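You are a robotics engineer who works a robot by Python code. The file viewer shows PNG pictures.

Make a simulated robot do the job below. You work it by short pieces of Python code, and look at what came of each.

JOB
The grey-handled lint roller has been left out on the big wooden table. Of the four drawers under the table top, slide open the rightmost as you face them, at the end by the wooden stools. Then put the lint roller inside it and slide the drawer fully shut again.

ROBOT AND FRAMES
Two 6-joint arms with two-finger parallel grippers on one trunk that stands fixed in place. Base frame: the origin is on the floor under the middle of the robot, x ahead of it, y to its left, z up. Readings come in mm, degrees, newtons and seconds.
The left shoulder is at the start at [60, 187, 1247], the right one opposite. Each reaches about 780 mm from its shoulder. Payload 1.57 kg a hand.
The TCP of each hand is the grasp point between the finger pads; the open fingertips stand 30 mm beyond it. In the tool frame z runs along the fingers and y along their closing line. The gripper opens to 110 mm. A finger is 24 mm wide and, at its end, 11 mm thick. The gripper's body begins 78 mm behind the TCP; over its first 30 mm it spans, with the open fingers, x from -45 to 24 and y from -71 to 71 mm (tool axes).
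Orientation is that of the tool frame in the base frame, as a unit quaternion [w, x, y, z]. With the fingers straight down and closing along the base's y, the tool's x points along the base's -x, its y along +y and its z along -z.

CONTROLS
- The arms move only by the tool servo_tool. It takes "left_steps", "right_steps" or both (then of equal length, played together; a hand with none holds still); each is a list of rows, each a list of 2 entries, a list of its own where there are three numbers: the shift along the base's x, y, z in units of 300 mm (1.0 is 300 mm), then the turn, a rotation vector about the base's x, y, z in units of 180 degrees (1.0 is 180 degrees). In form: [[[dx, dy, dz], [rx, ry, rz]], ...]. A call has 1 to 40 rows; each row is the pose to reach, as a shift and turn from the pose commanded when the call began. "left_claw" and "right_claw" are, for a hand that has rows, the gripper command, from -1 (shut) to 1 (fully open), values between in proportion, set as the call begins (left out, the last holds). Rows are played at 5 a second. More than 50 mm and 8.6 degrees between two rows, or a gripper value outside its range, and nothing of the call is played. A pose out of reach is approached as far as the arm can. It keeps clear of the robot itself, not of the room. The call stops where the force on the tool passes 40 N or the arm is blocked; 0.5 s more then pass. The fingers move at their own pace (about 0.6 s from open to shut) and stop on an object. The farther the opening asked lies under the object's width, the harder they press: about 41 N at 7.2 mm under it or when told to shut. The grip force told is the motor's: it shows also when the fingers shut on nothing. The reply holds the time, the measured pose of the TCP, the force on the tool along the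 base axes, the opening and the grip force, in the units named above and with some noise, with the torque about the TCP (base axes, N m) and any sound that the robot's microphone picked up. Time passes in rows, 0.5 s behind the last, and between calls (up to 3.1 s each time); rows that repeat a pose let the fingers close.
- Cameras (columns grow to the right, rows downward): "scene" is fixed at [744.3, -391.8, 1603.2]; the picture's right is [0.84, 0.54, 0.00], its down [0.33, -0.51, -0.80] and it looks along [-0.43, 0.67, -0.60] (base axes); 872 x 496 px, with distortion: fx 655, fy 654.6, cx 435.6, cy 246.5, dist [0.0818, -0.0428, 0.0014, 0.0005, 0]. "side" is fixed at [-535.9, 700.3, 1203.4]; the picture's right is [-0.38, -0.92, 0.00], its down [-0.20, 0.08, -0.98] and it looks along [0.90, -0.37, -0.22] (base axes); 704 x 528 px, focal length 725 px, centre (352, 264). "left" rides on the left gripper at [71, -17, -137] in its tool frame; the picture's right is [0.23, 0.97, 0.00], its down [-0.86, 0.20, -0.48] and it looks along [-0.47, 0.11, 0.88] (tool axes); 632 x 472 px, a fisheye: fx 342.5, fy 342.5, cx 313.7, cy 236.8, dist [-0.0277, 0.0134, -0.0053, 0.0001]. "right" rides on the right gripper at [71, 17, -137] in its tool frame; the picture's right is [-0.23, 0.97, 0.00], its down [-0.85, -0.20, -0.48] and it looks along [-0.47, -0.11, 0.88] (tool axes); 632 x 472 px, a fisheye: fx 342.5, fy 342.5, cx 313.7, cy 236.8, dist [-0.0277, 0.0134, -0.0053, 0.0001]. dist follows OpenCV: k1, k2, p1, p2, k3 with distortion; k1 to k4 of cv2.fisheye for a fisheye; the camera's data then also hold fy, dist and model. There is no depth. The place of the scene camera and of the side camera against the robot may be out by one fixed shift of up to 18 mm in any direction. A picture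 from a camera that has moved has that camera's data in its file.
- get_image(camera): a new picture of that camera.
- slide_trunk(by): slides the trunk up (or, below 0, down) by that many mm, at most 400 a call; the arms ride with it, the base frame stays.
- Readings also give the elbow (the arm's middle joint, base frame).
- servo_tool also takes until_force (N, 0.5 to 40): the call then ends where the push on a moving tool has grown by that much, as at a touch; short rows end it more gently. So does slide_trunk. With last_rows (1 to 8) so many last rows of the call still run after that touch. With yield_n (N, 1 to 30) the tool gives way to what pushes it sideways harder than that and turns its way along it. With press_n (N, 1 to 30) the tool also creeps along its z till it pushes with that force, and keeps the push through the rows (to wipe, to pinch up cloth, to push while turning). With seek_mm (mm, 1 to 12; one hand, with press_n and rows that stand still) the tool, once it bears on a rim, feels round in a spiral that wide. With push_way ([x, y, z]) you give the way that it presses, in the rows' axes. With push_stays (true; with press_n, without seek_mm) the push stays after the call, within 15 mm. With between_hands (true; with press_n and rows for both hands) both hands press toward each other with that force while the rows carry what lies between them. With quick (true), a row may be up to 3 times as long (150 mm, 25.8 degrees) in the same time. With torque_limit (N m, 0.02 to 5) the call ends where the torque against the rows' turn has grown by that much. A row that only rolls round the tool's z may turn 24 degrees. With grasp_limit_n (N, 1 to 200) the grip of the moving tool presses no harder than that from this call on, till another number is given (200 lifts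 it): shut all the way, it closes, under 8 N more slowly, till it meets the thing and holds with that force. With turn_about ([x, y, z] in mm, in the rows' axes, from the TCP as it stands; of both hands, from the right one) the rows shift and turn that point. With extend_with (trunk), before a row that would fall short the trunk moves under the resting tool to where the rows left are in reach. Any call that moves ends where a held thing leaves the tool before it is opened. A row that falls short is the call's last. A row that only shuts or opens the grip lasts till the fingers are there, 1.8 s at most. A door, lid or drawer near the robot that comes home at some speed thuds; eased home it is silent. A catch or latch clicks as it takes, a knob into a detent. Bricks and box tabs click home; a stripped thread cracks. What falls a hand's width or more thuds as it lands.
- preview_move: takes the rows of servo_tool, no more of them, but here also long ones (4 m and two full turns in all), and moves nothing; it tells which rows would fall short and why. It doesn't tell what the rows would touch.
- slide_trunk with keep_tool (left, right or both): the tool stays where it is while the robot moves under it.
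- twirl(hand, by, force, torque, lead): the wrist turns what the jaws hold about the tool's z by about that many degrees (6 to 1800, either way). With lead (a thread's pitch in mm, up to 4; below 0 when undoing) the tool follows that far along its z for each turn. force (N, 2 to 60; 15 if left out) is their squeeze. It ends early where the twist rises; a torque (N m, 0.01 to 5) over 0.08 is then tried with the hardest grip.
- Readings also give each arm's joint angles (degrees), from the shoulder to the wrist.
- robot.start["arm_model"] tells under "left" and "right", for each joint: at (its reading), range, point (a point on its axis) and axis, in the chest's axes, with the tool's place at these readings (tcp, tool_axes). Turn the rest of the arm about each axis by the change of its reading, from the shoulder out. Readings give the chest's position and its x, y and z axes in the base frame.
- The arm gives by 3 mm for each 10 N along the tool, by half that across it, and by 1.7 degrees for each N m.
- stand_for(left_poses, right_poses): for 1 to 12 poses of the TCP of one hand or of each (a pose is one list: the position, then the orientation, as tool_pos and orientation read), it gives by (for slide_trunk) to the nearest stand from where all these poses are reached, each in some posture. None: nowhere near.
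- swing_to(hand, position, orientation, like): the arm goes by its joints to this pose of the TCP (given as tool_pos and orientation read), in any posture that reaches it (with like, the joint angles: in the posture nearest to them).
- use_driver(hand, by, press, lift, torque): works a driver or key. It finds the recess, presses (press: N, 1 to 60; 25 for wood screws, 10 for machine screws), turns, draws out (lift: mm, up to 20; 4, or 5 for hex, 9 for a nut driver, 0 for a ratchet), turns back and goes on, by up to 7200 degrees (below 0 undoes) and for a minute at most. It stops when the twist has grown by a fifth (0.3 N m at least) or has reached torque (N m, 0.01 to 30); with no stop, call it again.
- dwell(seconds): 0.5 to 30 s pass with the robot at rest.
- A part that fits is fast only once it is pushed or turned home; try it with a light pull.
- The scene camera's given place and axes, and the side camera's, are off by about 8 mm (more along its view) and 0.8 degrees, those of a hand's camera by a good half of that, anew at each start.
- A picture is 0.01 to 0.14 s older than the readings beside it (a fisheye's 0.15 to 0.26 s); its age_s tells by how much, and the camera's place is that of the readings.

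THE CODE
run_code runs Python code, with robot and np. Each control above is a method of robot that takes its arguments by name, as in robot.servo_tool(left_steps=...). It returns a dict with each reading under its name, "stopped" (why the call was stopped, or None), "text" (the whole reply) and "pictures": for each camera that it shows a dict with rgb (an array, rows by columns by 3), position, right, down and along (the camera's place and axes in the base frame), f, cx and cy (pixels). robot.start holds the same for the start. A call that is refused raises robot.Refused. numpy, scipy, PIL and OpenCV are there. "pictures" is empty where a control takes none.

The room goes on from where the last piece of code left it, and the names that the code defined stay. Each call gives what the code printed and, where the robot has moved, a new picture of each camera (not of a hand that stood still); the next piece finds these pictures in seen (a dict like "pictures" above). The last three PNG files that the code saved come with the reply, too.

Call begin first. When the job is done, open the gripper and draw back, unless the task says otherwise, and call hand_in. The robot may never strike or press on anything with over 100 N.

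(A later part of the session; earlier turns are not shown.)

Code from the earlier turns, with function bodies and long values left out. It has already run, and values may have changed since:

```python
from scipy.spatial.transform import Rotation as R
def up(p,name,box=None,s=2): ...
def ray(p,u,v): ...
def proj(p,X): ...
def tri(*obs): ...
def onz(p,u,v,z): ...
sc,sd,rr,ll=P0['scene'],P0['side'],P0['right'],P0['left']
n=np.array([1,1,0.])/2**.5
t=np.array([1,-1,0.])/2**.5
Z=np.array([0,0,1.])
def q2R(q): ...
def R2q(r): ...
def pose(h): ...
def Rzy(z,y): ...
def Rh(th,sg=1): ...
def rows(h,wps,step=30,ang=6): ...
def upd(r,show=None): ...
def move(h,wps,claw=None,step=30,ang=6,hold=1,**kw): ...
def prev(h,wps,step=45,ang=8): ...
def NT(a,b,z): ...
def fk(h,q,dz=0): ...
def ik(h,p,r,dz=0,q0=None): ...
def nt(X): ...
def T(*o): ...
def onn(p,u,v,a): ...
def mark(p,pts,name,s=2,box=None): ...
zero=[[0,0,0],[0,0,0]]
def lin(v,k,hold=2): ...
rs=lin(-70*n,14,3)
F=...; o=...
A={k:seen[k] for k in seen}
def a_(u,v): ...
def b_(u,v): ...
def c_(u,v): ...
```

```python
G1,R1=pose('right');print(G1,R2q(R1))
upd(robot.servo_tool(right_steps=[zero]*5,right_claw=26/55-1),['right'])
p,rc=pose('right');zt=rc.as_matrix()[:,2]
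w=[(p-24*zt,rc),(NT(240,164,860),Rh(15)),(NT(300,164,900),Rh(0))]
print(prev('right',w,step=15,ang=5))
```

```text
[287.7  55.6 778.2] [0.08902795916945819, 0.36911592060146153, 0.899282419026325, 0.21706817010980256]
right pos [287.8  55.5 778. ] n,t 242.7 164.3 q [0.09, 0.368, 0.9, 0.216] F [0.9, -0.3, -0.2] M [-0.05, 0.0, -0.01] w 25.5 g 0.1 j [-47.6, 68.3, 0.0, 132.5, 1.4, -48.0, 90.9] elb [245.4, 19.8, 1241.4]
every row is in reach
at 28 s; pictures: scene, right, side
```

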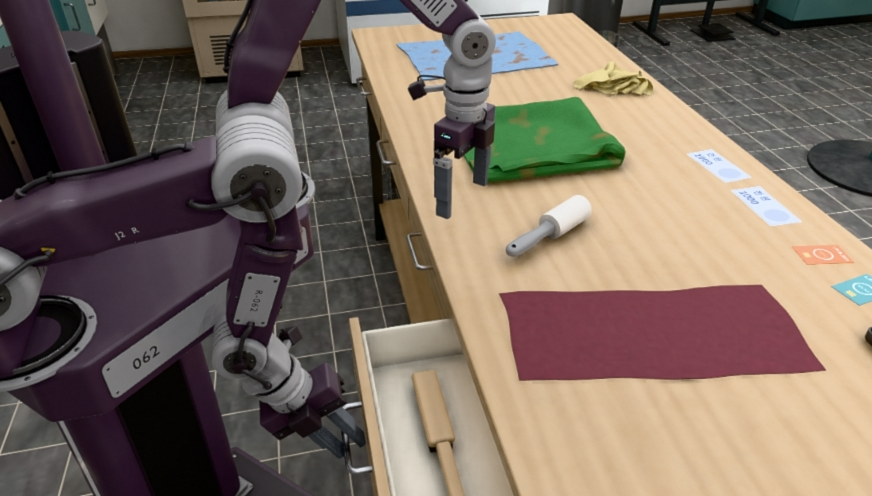

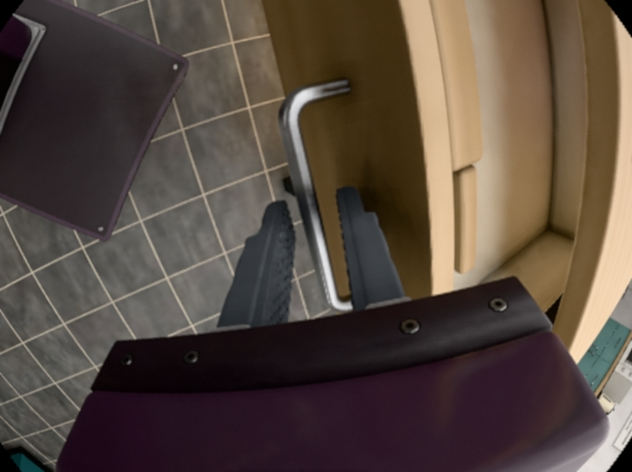

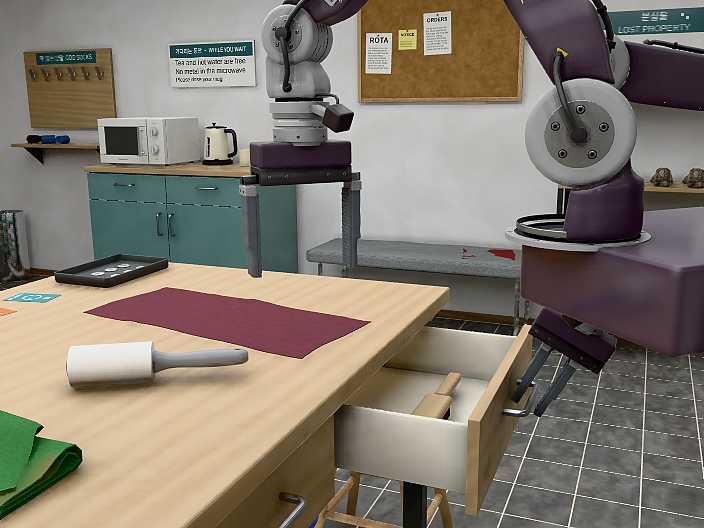

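```python
move('right',w,step=15,ang=5,hold=3)
move('right',[(NT(320,180,900),Rh(0))],claw=1,hold=4)
Q1=robot.get_image(camera='right')['pictures']['right']
move('right',[(NT(380,260,930),Rh(0))],hold=4)
Q2=robot.get_image(camera='right')['pictures']['right']
up(Q1,'a.png');up(Q2,'b.png')
```

```text
right pos [326.1  93.9 899.5] n,t 297.0 164.2 q [-0.001, 0.387, 0.922, 0.001] F [0.3, 0.7, -0.1] M [-0.02, 0.01, 0.0] w 25.5 g 0.0 j [-46.5, 45.8, 0.0, 103.5, 0.4, 30.6, 91.6] elb [216.2, -20.9, 1344.0]
right pos [352.7  99.8 900.3] n,t 320.0 178.8 q [0.002, 0.384, 0.923, -0.002] F [-0.2, 1.2, -0.2] M [-0.03, 0.0, -0.04] w 109.9 g 0.1 j [-44.6, 48.8, 0.0, 96.1, -0.5, 35.2, 90.0] elb [228.8, -22.4, 1331.3]
right pos [453.8  85.7 928.5] n,t 381.5 260.3 q [-0.002, 0.382, 0.924, 0.001] F [-0.3, -0.2, 0.0] M [0.0, 0.05, 0.01] w 109.9 g 0.1 j [-34.5, 56.4, 0.0, 70.7, 0.2, 52.9, 79.3] elb [270.8, -42.8, 1296.8]
at 35 s; pictures: scene, right, side, a.png, b.png
```

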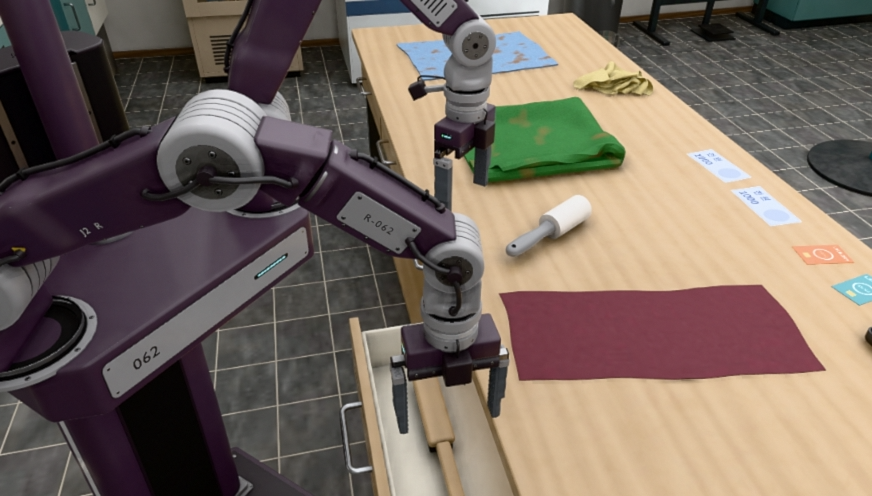

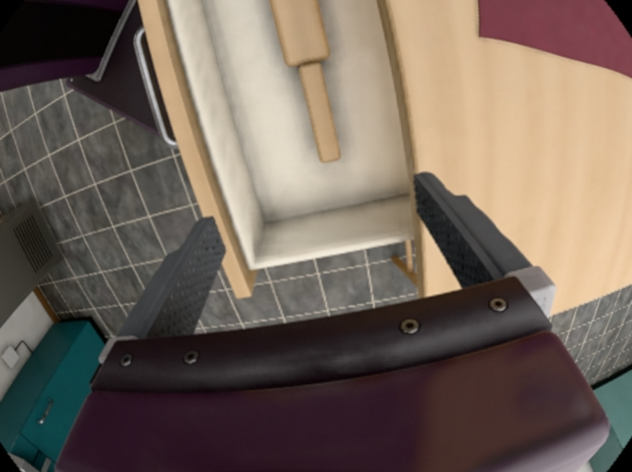

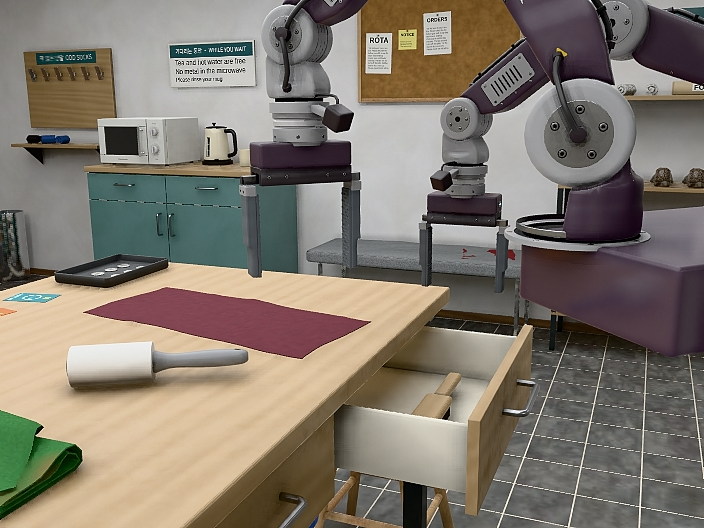

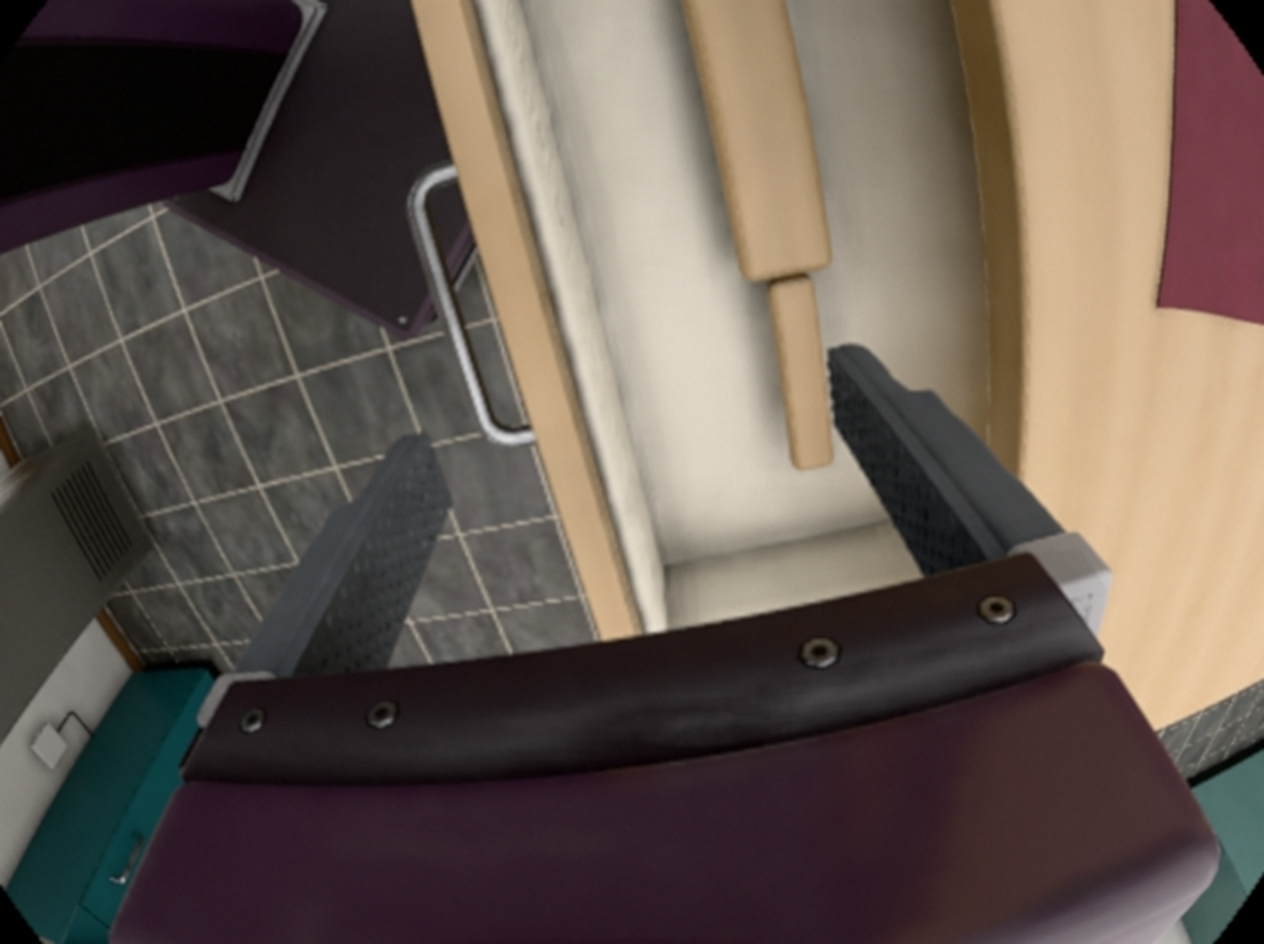

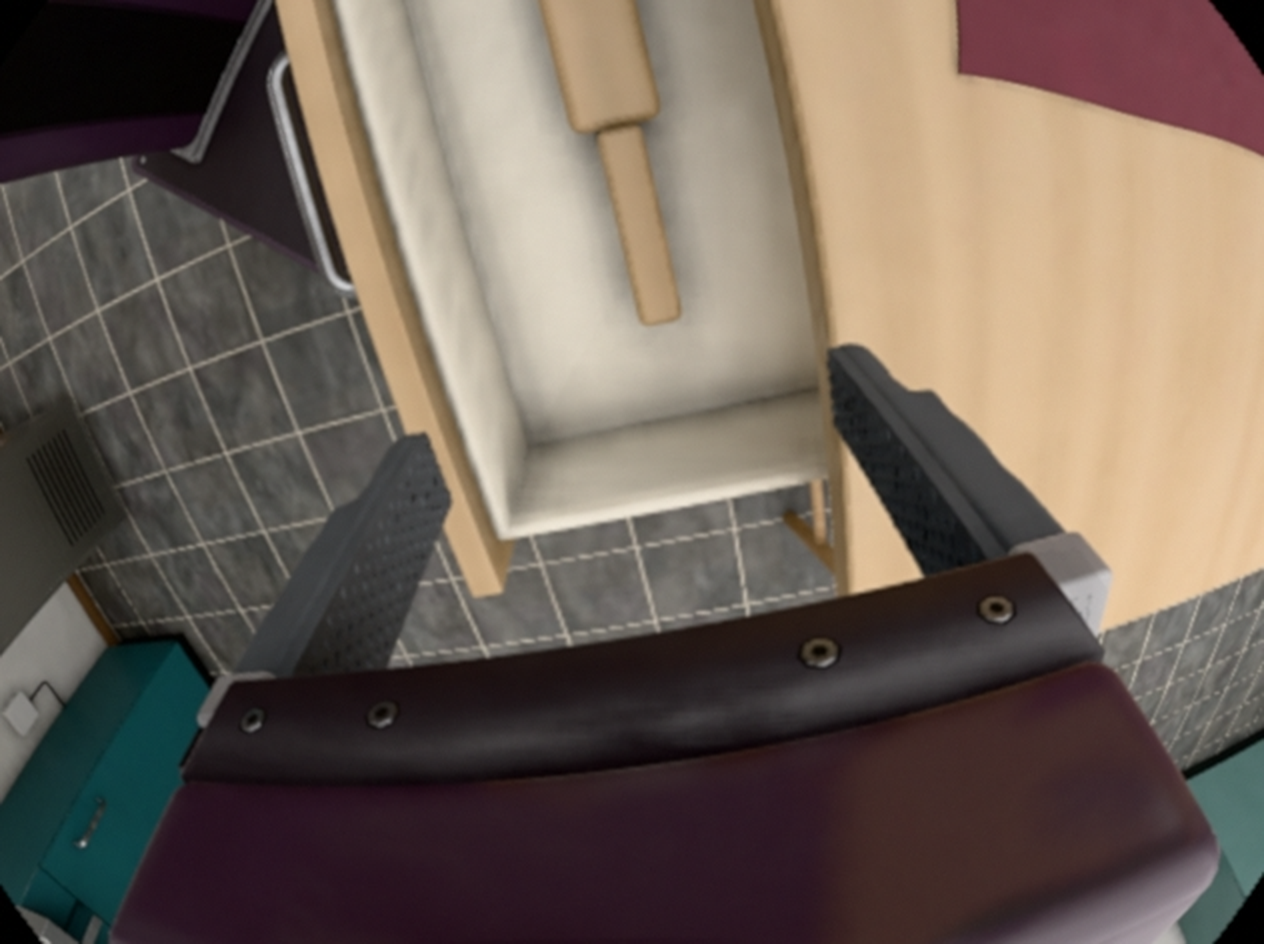

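```python
def h_(p,u,v): return (p,u/2-.25,v/2-.25)
print('floor corner',T(h_(Q1,664,567),h_(Q2,526,446)))
print('head near corner',T(h_(Q1,748,279),h_(Q2,578,131)),'far',T(h_(Q1,829,264),h_(Q2,657,116)))
print('handle end near',T(h_(Q1,796,468),h_(Q2,644,324)),'far',T(h_(Q1,832,462),h_(Q2,680,318)))
print('handle start near',T(h_(Q1,769,285),h_(Q2,598,135)))
print('box top inner',nt(onz(*h_(Q2,509,528),800)),nt(onz(*h_(Q2,343,10),800)),nt(onz(*h_(Q1,485,10),800)),nt(onz(*h_(Q1,655,620),800)))
print('front top',nt(onz(*h_(Q2,475,596),816)),nt(onz(*h_(Q2,502,593),816)))
print('floor line',[nt(onz(*h_(Q2,u,v),712)) for u,v in[(408,10),(460,240),(526,446),(815,388)]])
w=[(NT(300,330,1000),Rh(0)),(np.array([400,-250,1050.]),R.from_euler('z',-45,degrees=True)*Rh(0))]
print(prev('right',w))
move('right',w,step=40)
```

```text
floor corner (array([303.8, 344.3, 716.4]), [0.6, 0.6])
head near corner (array([376.4, 183.5, 734.3]), [0.6, 0.6]) far (array([414.8, 184.3, 732.4]), [0.3, 0.3])
handle end near (array([385.2, 285. , 734.7]), [0.4, 0.4]) far (array([403.8, 285.1, 736.5]), [0.1, 0.1])
handle start near (array([385.1, 187.7, 736. ]), [0.5, 0.5])
box top inner [305.5 347.  800. ] [304.5 105.2 800. ] [302.4  51.8 800. ] [303.3 310.8 800. ]
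front top [282.6 370.9 816. ] [296.1 371.8 816. ]
floor line [array([307.4,  91.4, 712. ]), array([301.4, 222. , 712. ]), array([302.1, 346.6, 712. ]), array([471.7, 348. , 712. ])]
every row is in reach
right pos [ 397.2 -253.2 1054. ] n,t 101.8 459.9 q [0.002, 0.707, 0.708, 0.001] F [-0.4, 0.4, -0.4] M [-0.03, 0.0, 0.0] w 109.9 g 0.0 j [11.2, 18.9, 0.0, 109.6, 0.2, 51.2, 78.6] elb [184.7, -209.6, 1426.3]
at 38 s; pictures: scene, right, side
```

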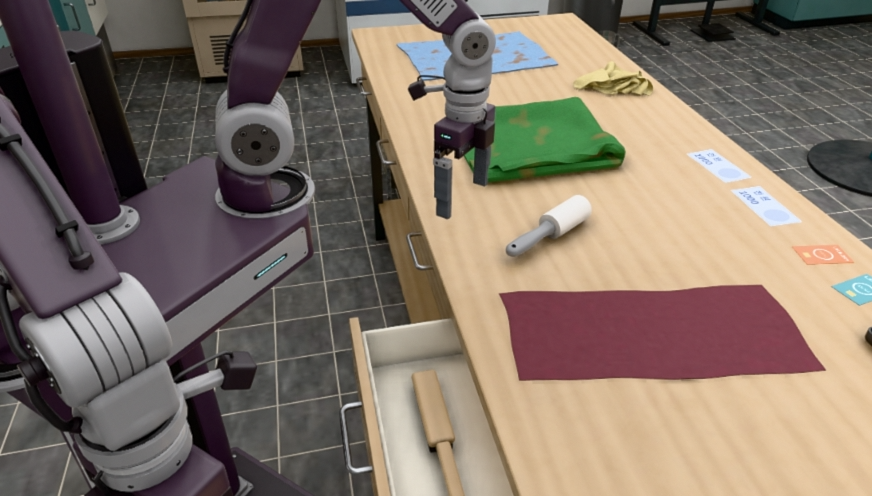

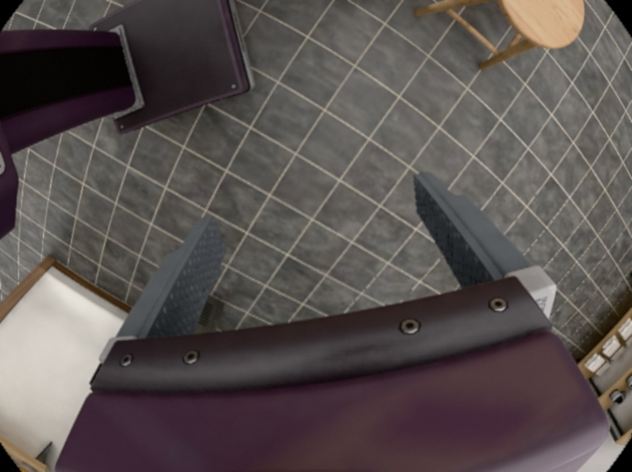

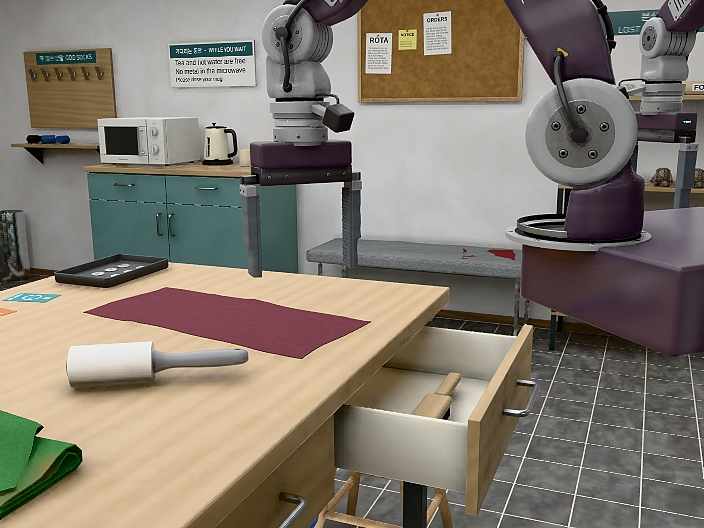

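```python
def Rv(xaz):
    x=np.array([np.cos(np.radians(xaz)),np.sin(np.radians(xaz)),0]);z=-Z
    return R.from_matrix(np.stack([x,np.cross(z,x),z],1))
w=[(np.array([320,545,990.]),Rv(255.7))]
print(prev('left',w))
move('left',w,hold=4)
L1=robot.get_image(camera='left')['pictures']['left']
w=[(np.array([368,575,960.]),Rv(255.7))]
print(prev('left',w))
move('left',w,hold=4)
L2=robot.get_image(camera='left')['pictures']['left']
up(L1,'a.png');up(L2,'b.png')
```

```text
every row is in reach
left pos [318.6 543.8 989.1] n,t 609.8 -159.2 q [0.0, -0.614, 0.789, 0.0] F [0.3, -0.3, 0.5] M [0.0, 0.03, -0.01] w 110.2 g 0.0 j [54.0, 42.2, 0.0, 84.2, 0.0, 53.5, 21.8] elb [185.0, 361.5, 1356.1]
every row is in reach
left pos [369.6 575.2 960. ] n,t 668.1 -145.4 q [0.0, -0.614, 0.789, 0.0] F [-0.5, 0.3, -0.8] M [-0.02, 0.04, 0.05] w 110.2 g 0.1 j [51.5, 56.8, 0.0, 61.7, 0.0, 61.4, 24.3] elb [220.2, 390.7, 1296.0]
at 44 s; pictures: scene, left, side, a.png, b.png
```

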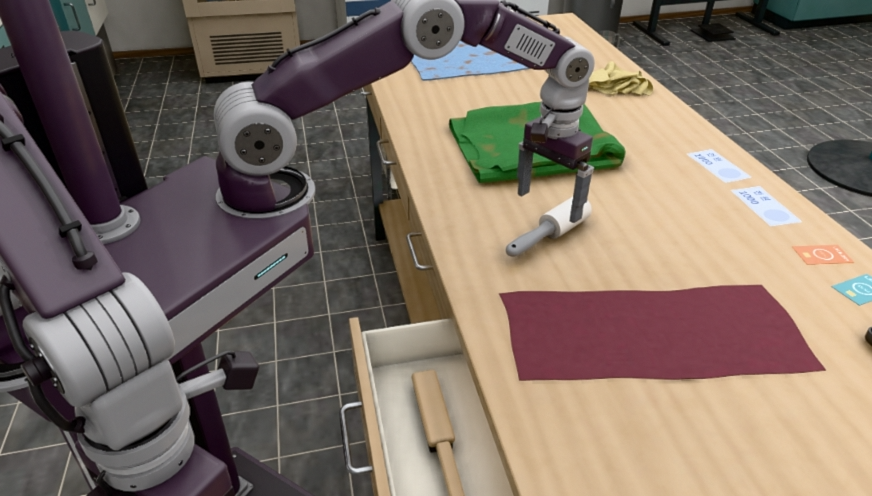

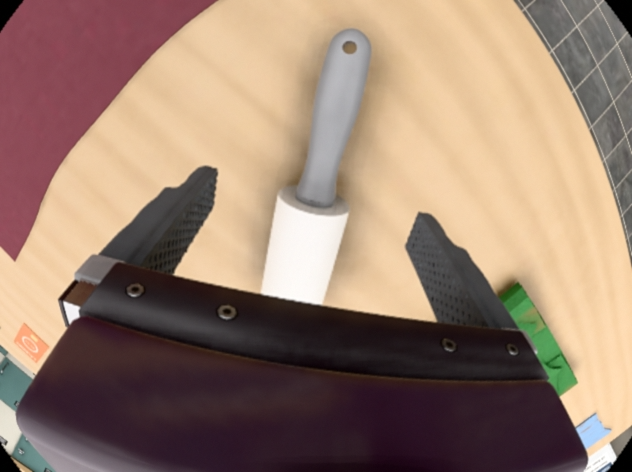

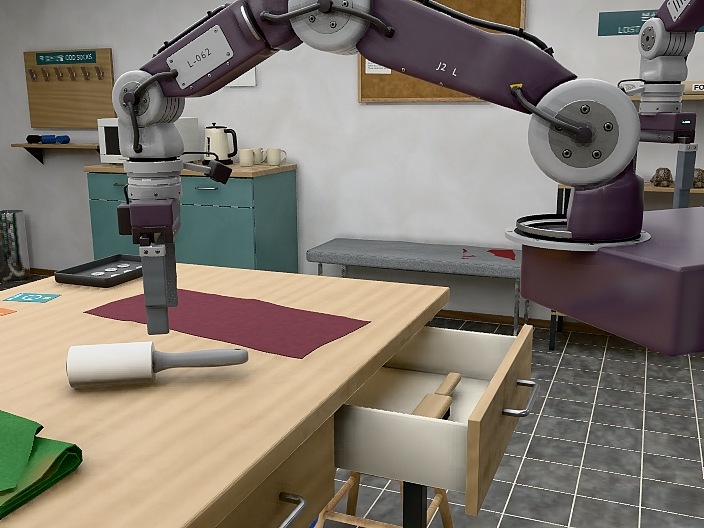

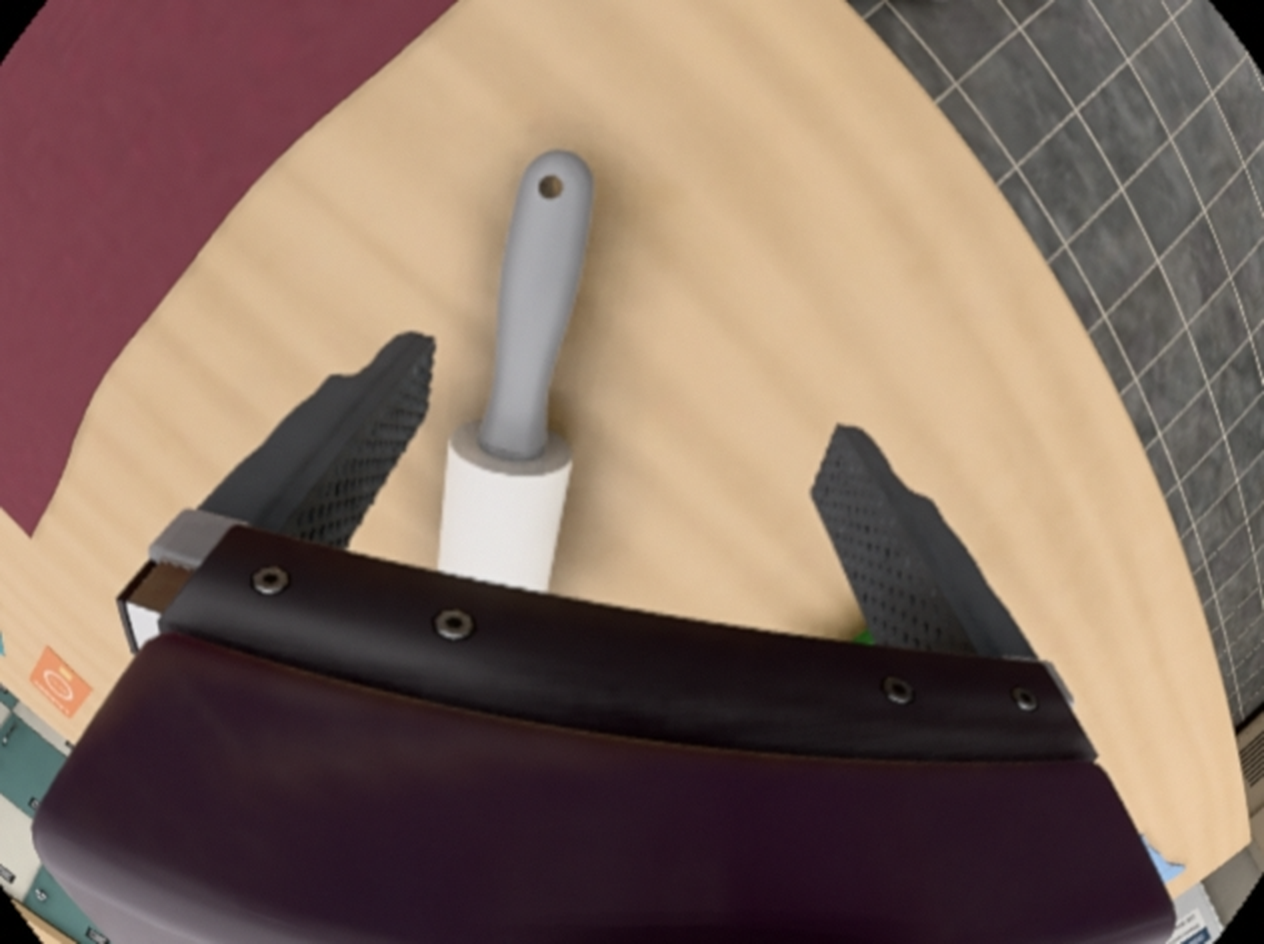

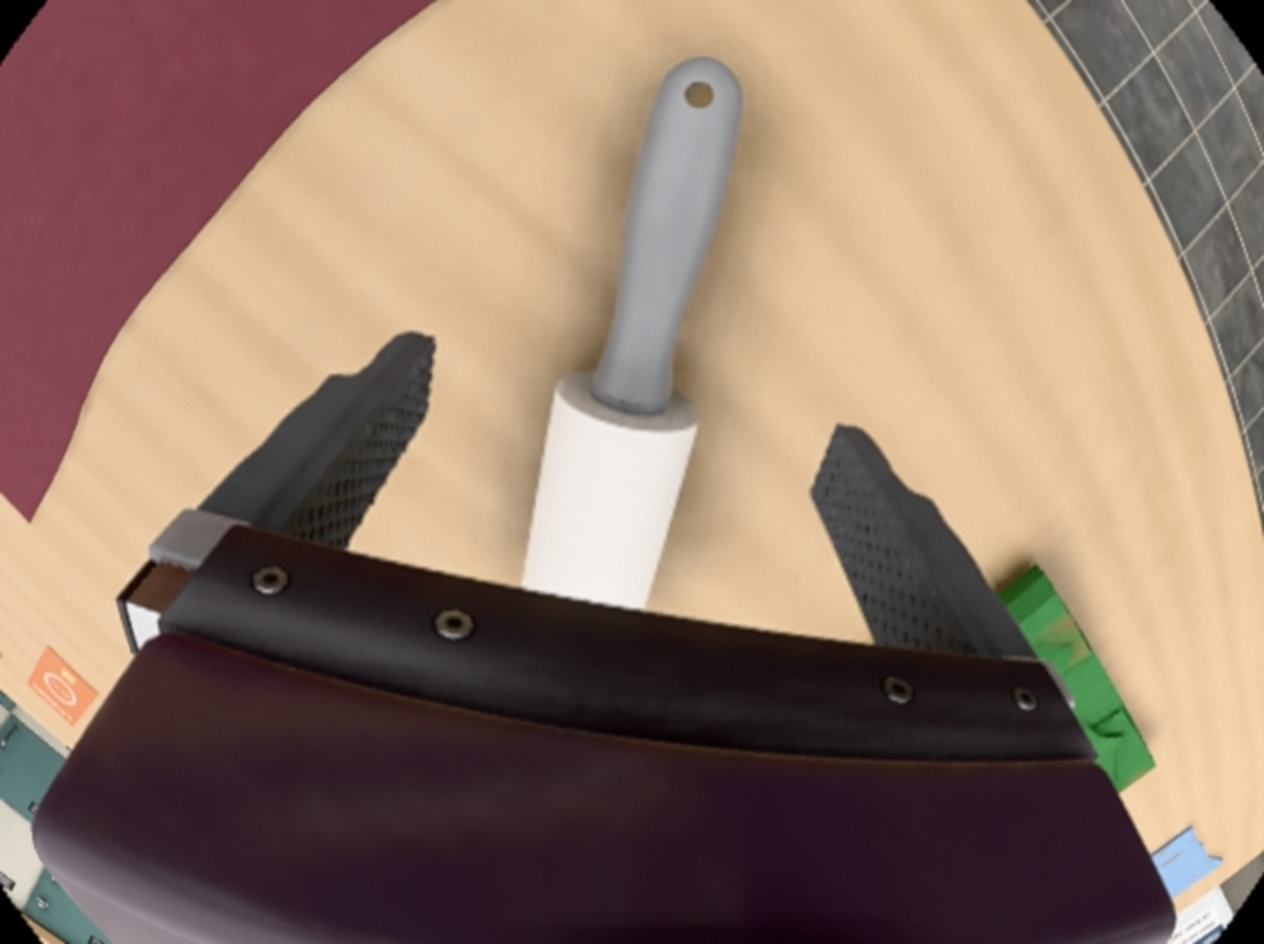

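```python
print('hole',tri(h_(L1,551,186),h_(L2,699,95),(ll,359.5,209)))
print('rollL',tri(h_(L1,448,441),h_(L2,556,390)),'rollR',tri(h_(L1,571,458),h_(L2,697,413)))
for nm,p,pts in (('L2',L2,[(703,57),(630,220),(716,230),(614,345),(677,355),(556,390),(697,413),(523,586),(645,608)]),('L1',L1,[(560,150),(500,300),(578,305),(492,395),(549,400),(448,441),(571,458),(439,568),(549,592)])):
    print(nm);print(np.array([onz(*h_(p,u,v),875) for u,v in pts]))
```

```text
hole (array([345.6, 489.6, 885.5]), [1.6, 0.8, 0.9])
rollL (array([393.6, 587.8, 881.6]), [0.2, 0.2]) rollR (array([344.3, 602. , 871.1]), [0.4, 0.4])
L2
[[343.8 476.7 875. ]
 [367.5 531.1 875. ]
 [339.6 534.5 875. ]
 [373.7 574.1 875. ]
 [352.2 578.1 875. ]
 [394.5 590.2 875. ]
 [344.8 599.9 875. ]
 [414.5 676.5 875. ]
 [363.9 688.7 875. ]]
L1
[[342.1 475.5 875. ]
 [367.6 531.9 875. ]
 [337.8 535.1 875. ]
 [374.3 571.1 875. ]
 [351.2 574.1 875. ]
 [395.6 591.2 875. ]
 [343.8 600.4 875. ]
 [410.4 657.4 875. ]
 [358.7 671.3 875. ]]
at 44 s; pictures: none, as the robot has not moved
```

```python
GR=np.array([364.3,570.6,890.]);RR=Rv(257.4)
move('left',[(GR+[0,0,45],RR)],claw=0.0,step=15,hold=3)
move('left',[(GR,RR)],step=8,hold=3,until_force=5)
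L3=robot.get_image(camera='left')['pictures']['left']
up(L3,'a.png');up(robot.get_image(camera='side')['pictures']['side'],'b.png',box=(50,260,270,410),s=5)
```

```text
left pos [363.3 570.9 934.5] n,t 660.6 -146.8 q [-0.001, -0.623, 0.782, 0.0] F [0.1, 0.3, -0.6] M [0.0, 0.01, 0.01] w 54.7 g 0.0 j [51.7, 57.9, 0.0, 65.7, 0.0, 56.6, 25.4] elb [222.4, 393.0, 1292.8]
left pos [363.2 570.6 891.8] n,t 660.3 -146.7 q [0.0, -0.626, 0.779, -0.001] F [0.3, -0.5, -0.5] M [-0.02, -0.02, 0.0] w 54.7 g 0.1 j [51.6, 63.0, 0.0, 65.7, 0.2, 51.1, 25.9] elb [228.8, 398.8, 1267.2]
at 47 s; pictures: scene, left, side, a.png, b.png
```

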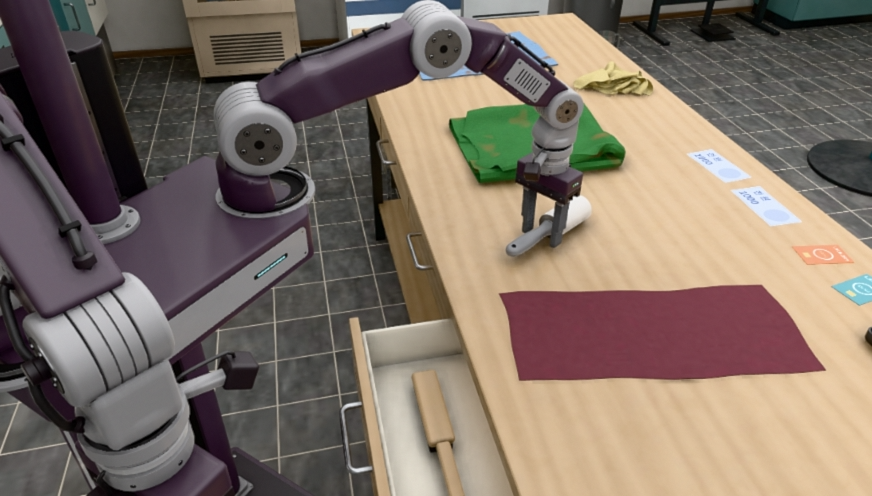

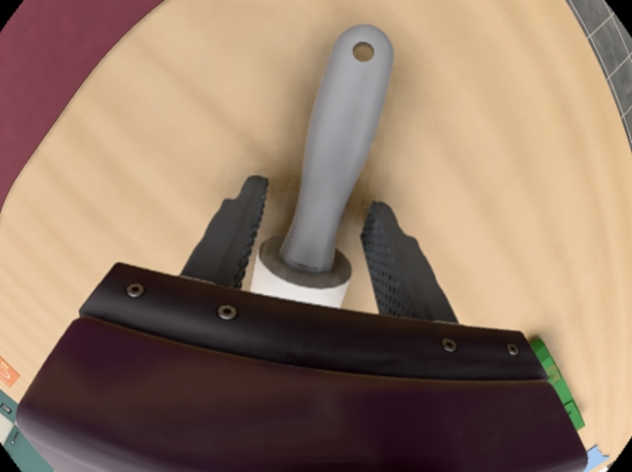

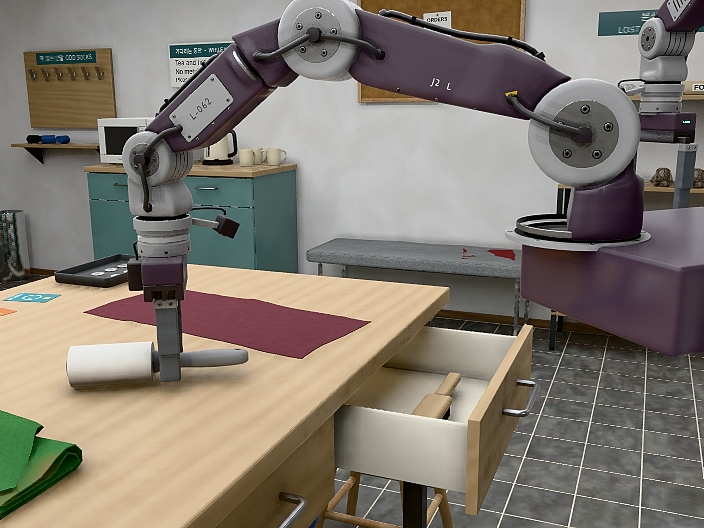

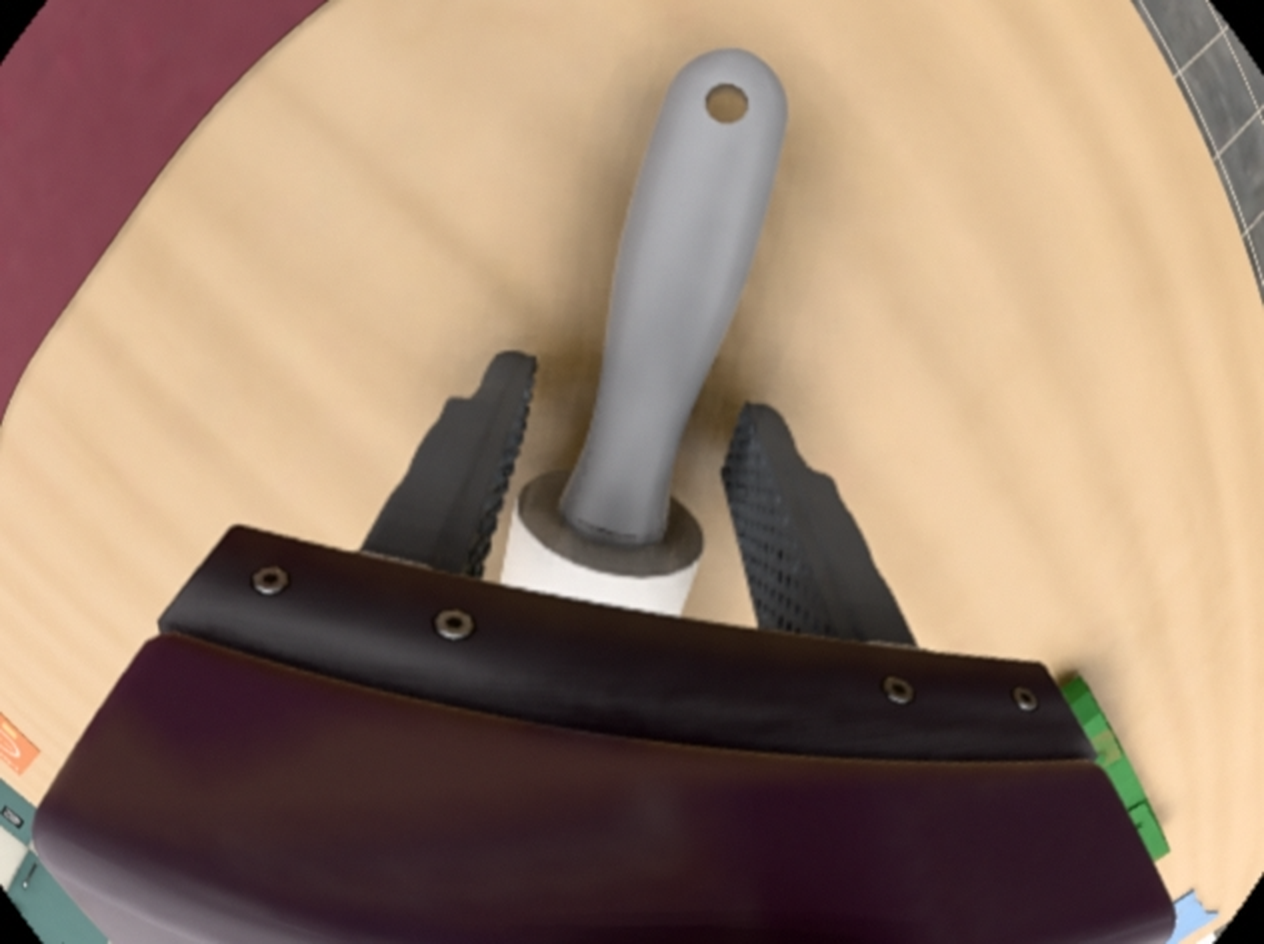

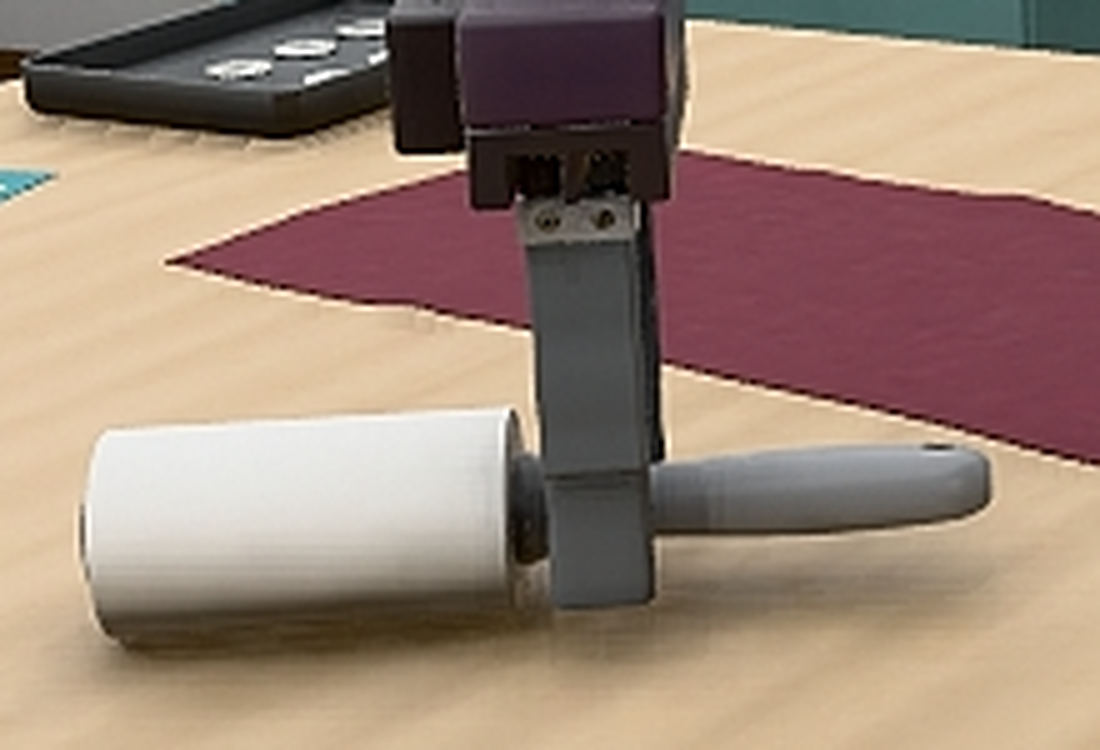

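```python
o=upd(robot.servo_tool(left_steps=[zero]*7,left_claw=-1,grasp_limit_n=35),['left'])
GL,RL=pose('left')
o=upd(robot.servo_tool(left_steps=lin([0,0,30],4,4)),['left']);print(o.get('left_mean force'))
up(robot.get_image(camera='side')['pictures']['side'],'b.png',box=(50,260,270,410),s=5)
```

```text
left pos [363.4 570.7 891.9] n,t 660.5 -146.6 q [-0.001, -0.626, 0.78, 0.001] F [1.7, -1.3, -1.4] M [-0.06, 0.02, 0.0] w 25.1 g 32.3 j [51.4, 63.1, 0.0, 65.4, -0.2, 51.5, 26.3] elb [228.0, 397.6, 1266.1]
left pos [364.5 570.5 922. ] n,t 661.1 -145.7 q [-0.001, -0.626, 0.78, 0.001] F [0.1, 0.4, -0.9] M [-0.08, 0.02, 0.02] w 25.1 g 32.0 j [51.5, 59.5, 0.0, 65.7, -0.2, 54.8, 26.2] elb [224.9, 394.7, 1281.0]
[0.13, -0.15, -1.12]
at 52 s; pictures: scene, left, side, b.png
```

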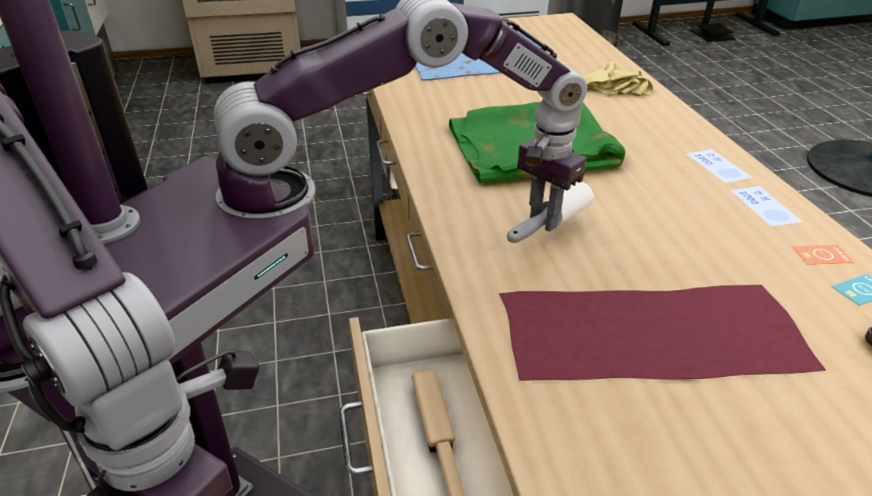

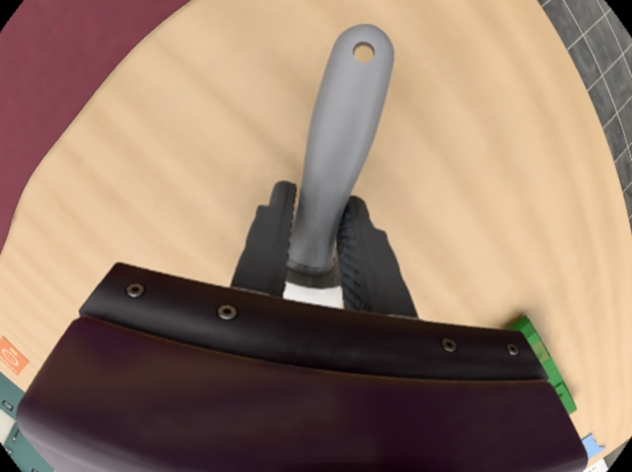

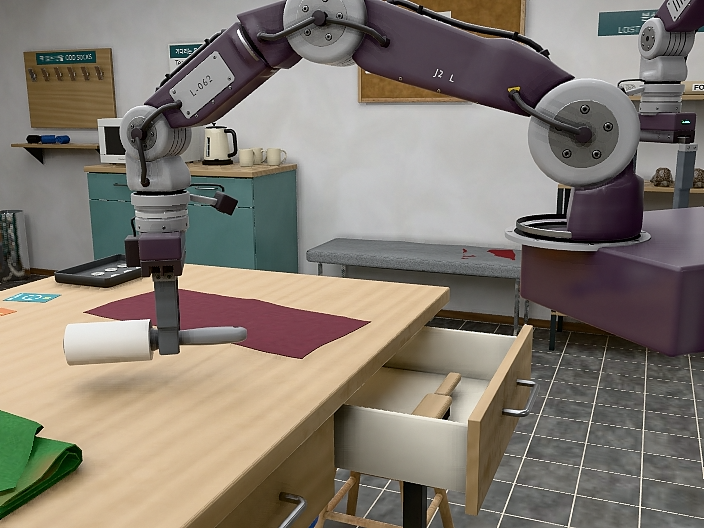

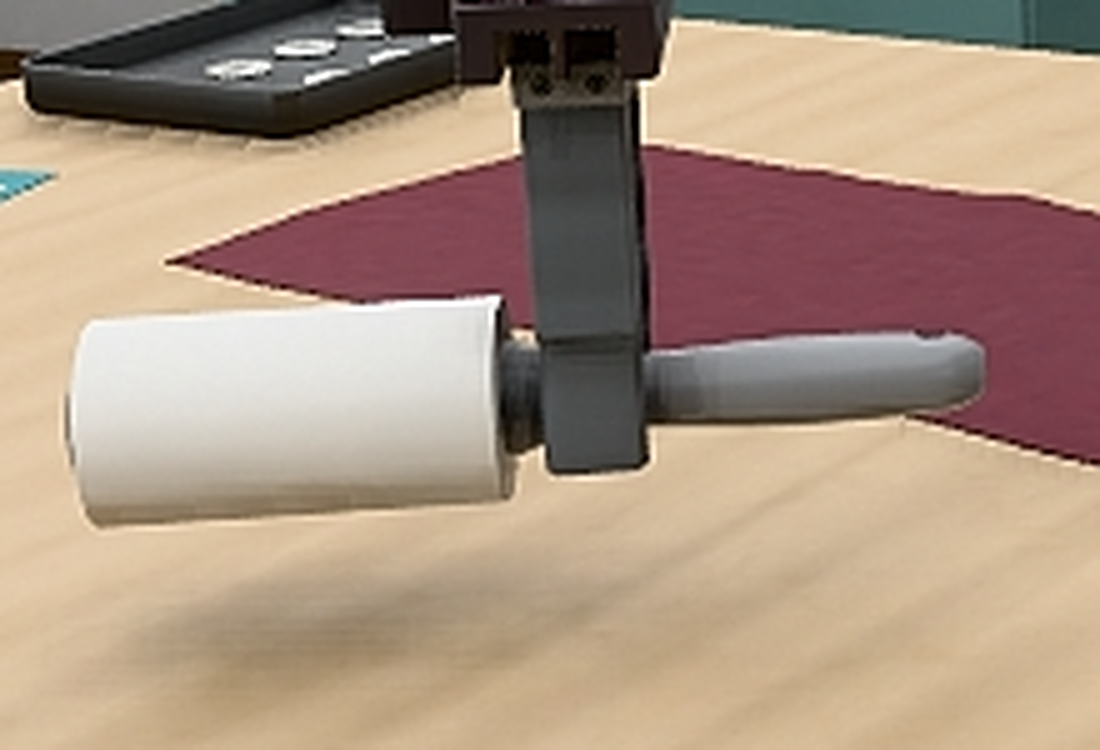

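```python
RP=Rv(135.3)
w=[(np.array([364,565,970.]),RL),(np.array([385,330,970.]),Rv(195)),(NT(346,192,950),RP)]
print(prev('left',w+[(NT(346,195,750),RP)]))
move('left',w,step=20,ang=5,hold=3)
L4=robot.get_image(camera='left')['pictures']['left']
mark(L4,[NT(304,b,714) for b in (-18,50,120,190,260,346)]+[NT(376,184,737),NT(415,184,737),NT(385,285,737)],'a.png')
```

```text
every row is in reach
left pos [379.  110.8 949.3] n,t 346.3 189.6 q [0.0, 0.379, 0.925, -0.002] F [-0.7, 0.2, -0.9] M [0.06, 0.05, 0.01] w 25.1 g 32.7 j [-13.2, 30.3, 0.0, 120.3, 0.7, 29.5, -32.1] elb [228.9, 148.1, 1395.6]
at 59 s; pictures: scene, left, side, a.png
```

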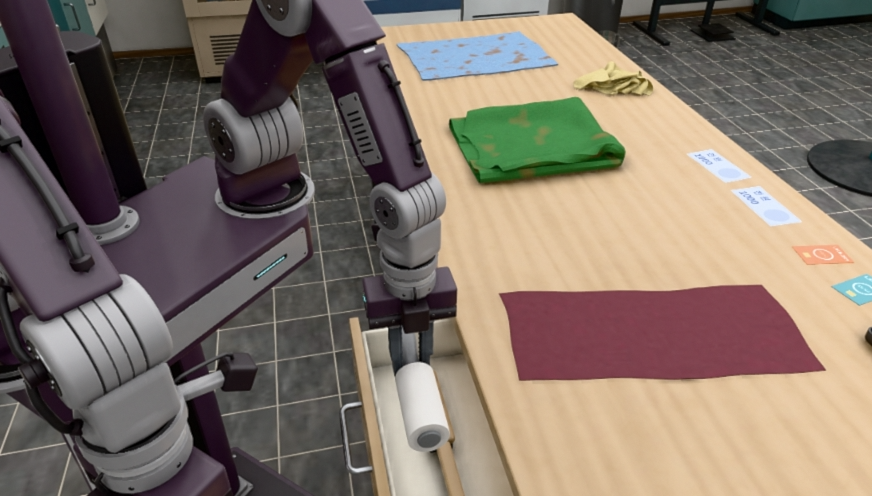

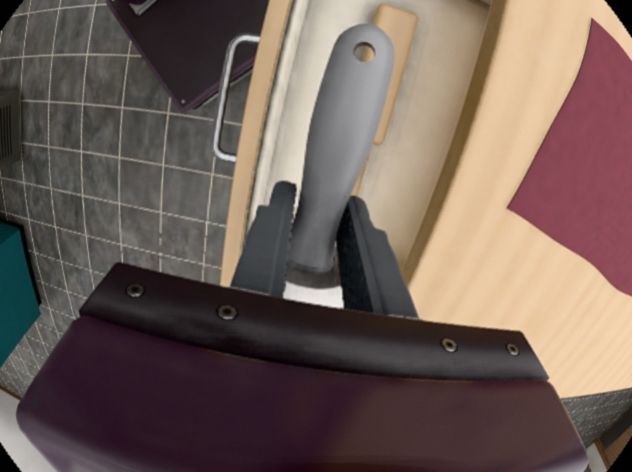

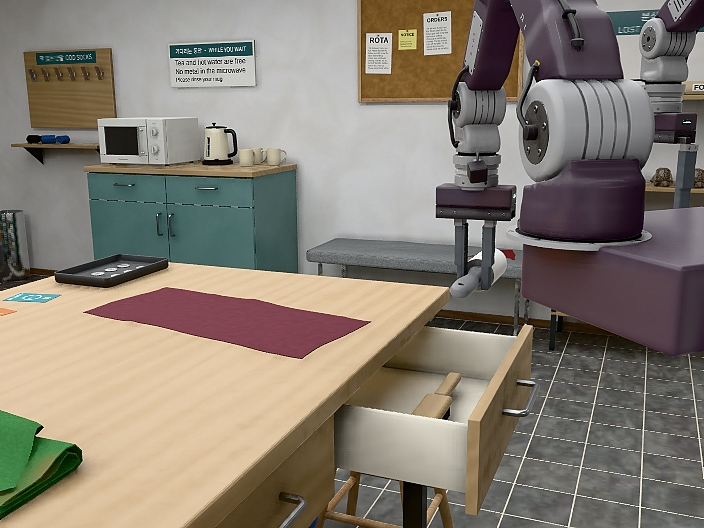

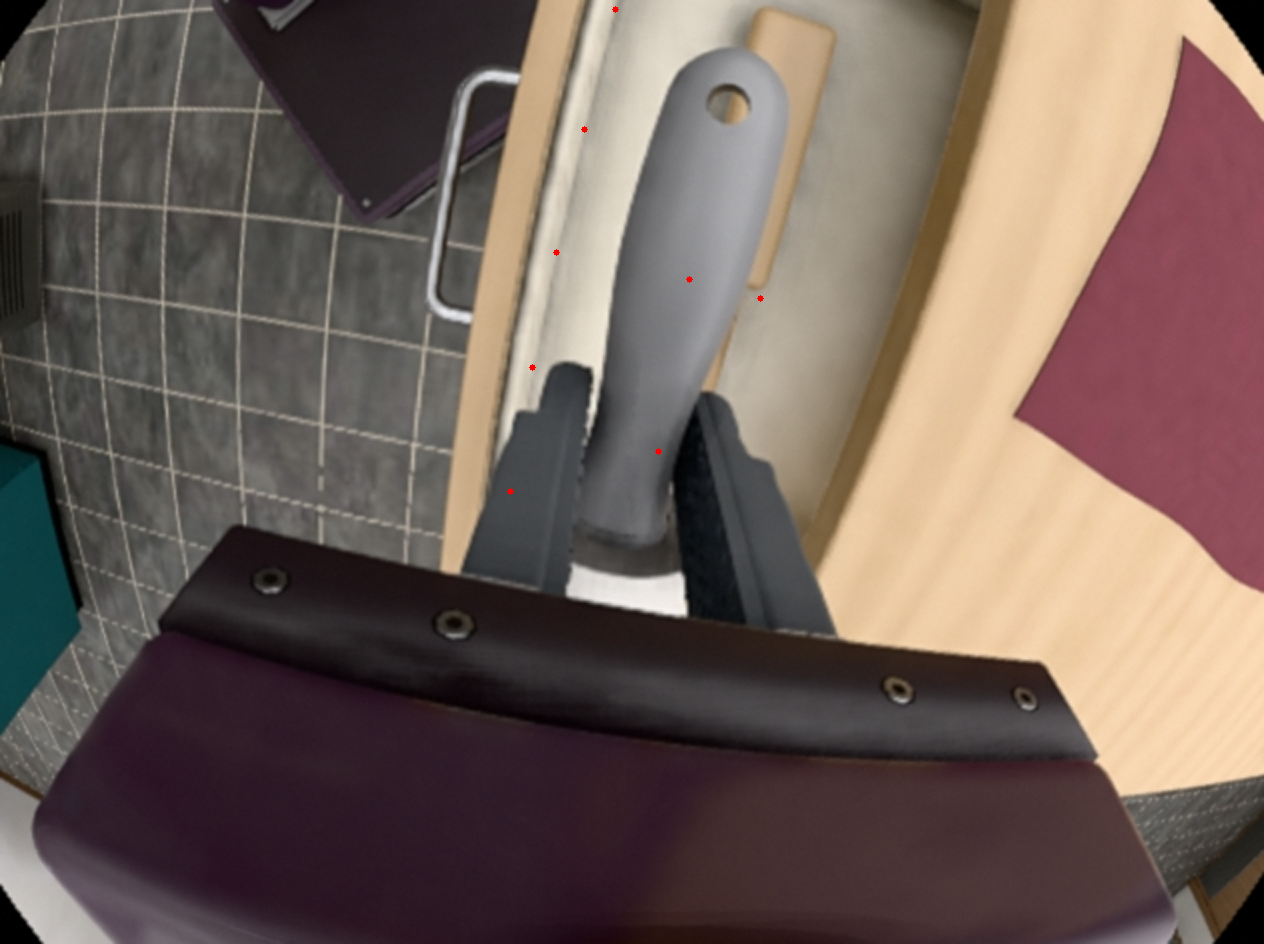

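```python
print('roll end',nt(onz(seen['scene'],429,438,933)), 'tri',T((seen['scene'],429,438),(seen['side'],492,260)))
move('left',[(NT(346,192,850),RP)],step=15,hold=3)
L5=robot.get_image(camera='left')['pictures']['left']
s1=robot.get_image(camera='side')['pictures']['side'];s2=robot.get_image(camera='scene')['pictures']['scene']
up(s1,'b.png',box=(370,250,570,500),s=4);up(s2,'c.png',box=(320,300,520,496),s=4)
mark(L5,[NT(304,b,714) for b in (-18,50,120,190,260,346)]+[NT(376,184,737),NT(415,184,737),NT(385,285,737)],'a.png')
```

```text
roll end [346.5 314.8 933. ] tri (array([350.2, 319.4, 941.5]), [5.0, 5.0])
left pos [381.1 107.4 853.1] n,t 345.4 193.5 q [0.0, 0.384, 0.924, 0.001] F [-0.8, 0.5, -0.6] M [0.07, 0.08, 0.0] w 25.1 g 32.9 j [-14.2, 48.4, 0.0, 117.7, -0.5, 13.9, -30.4] elb [292.3, 128.7, 1331.9]
at 61 s; pictures: scene, left, side, b.png, c.png, a.png
```

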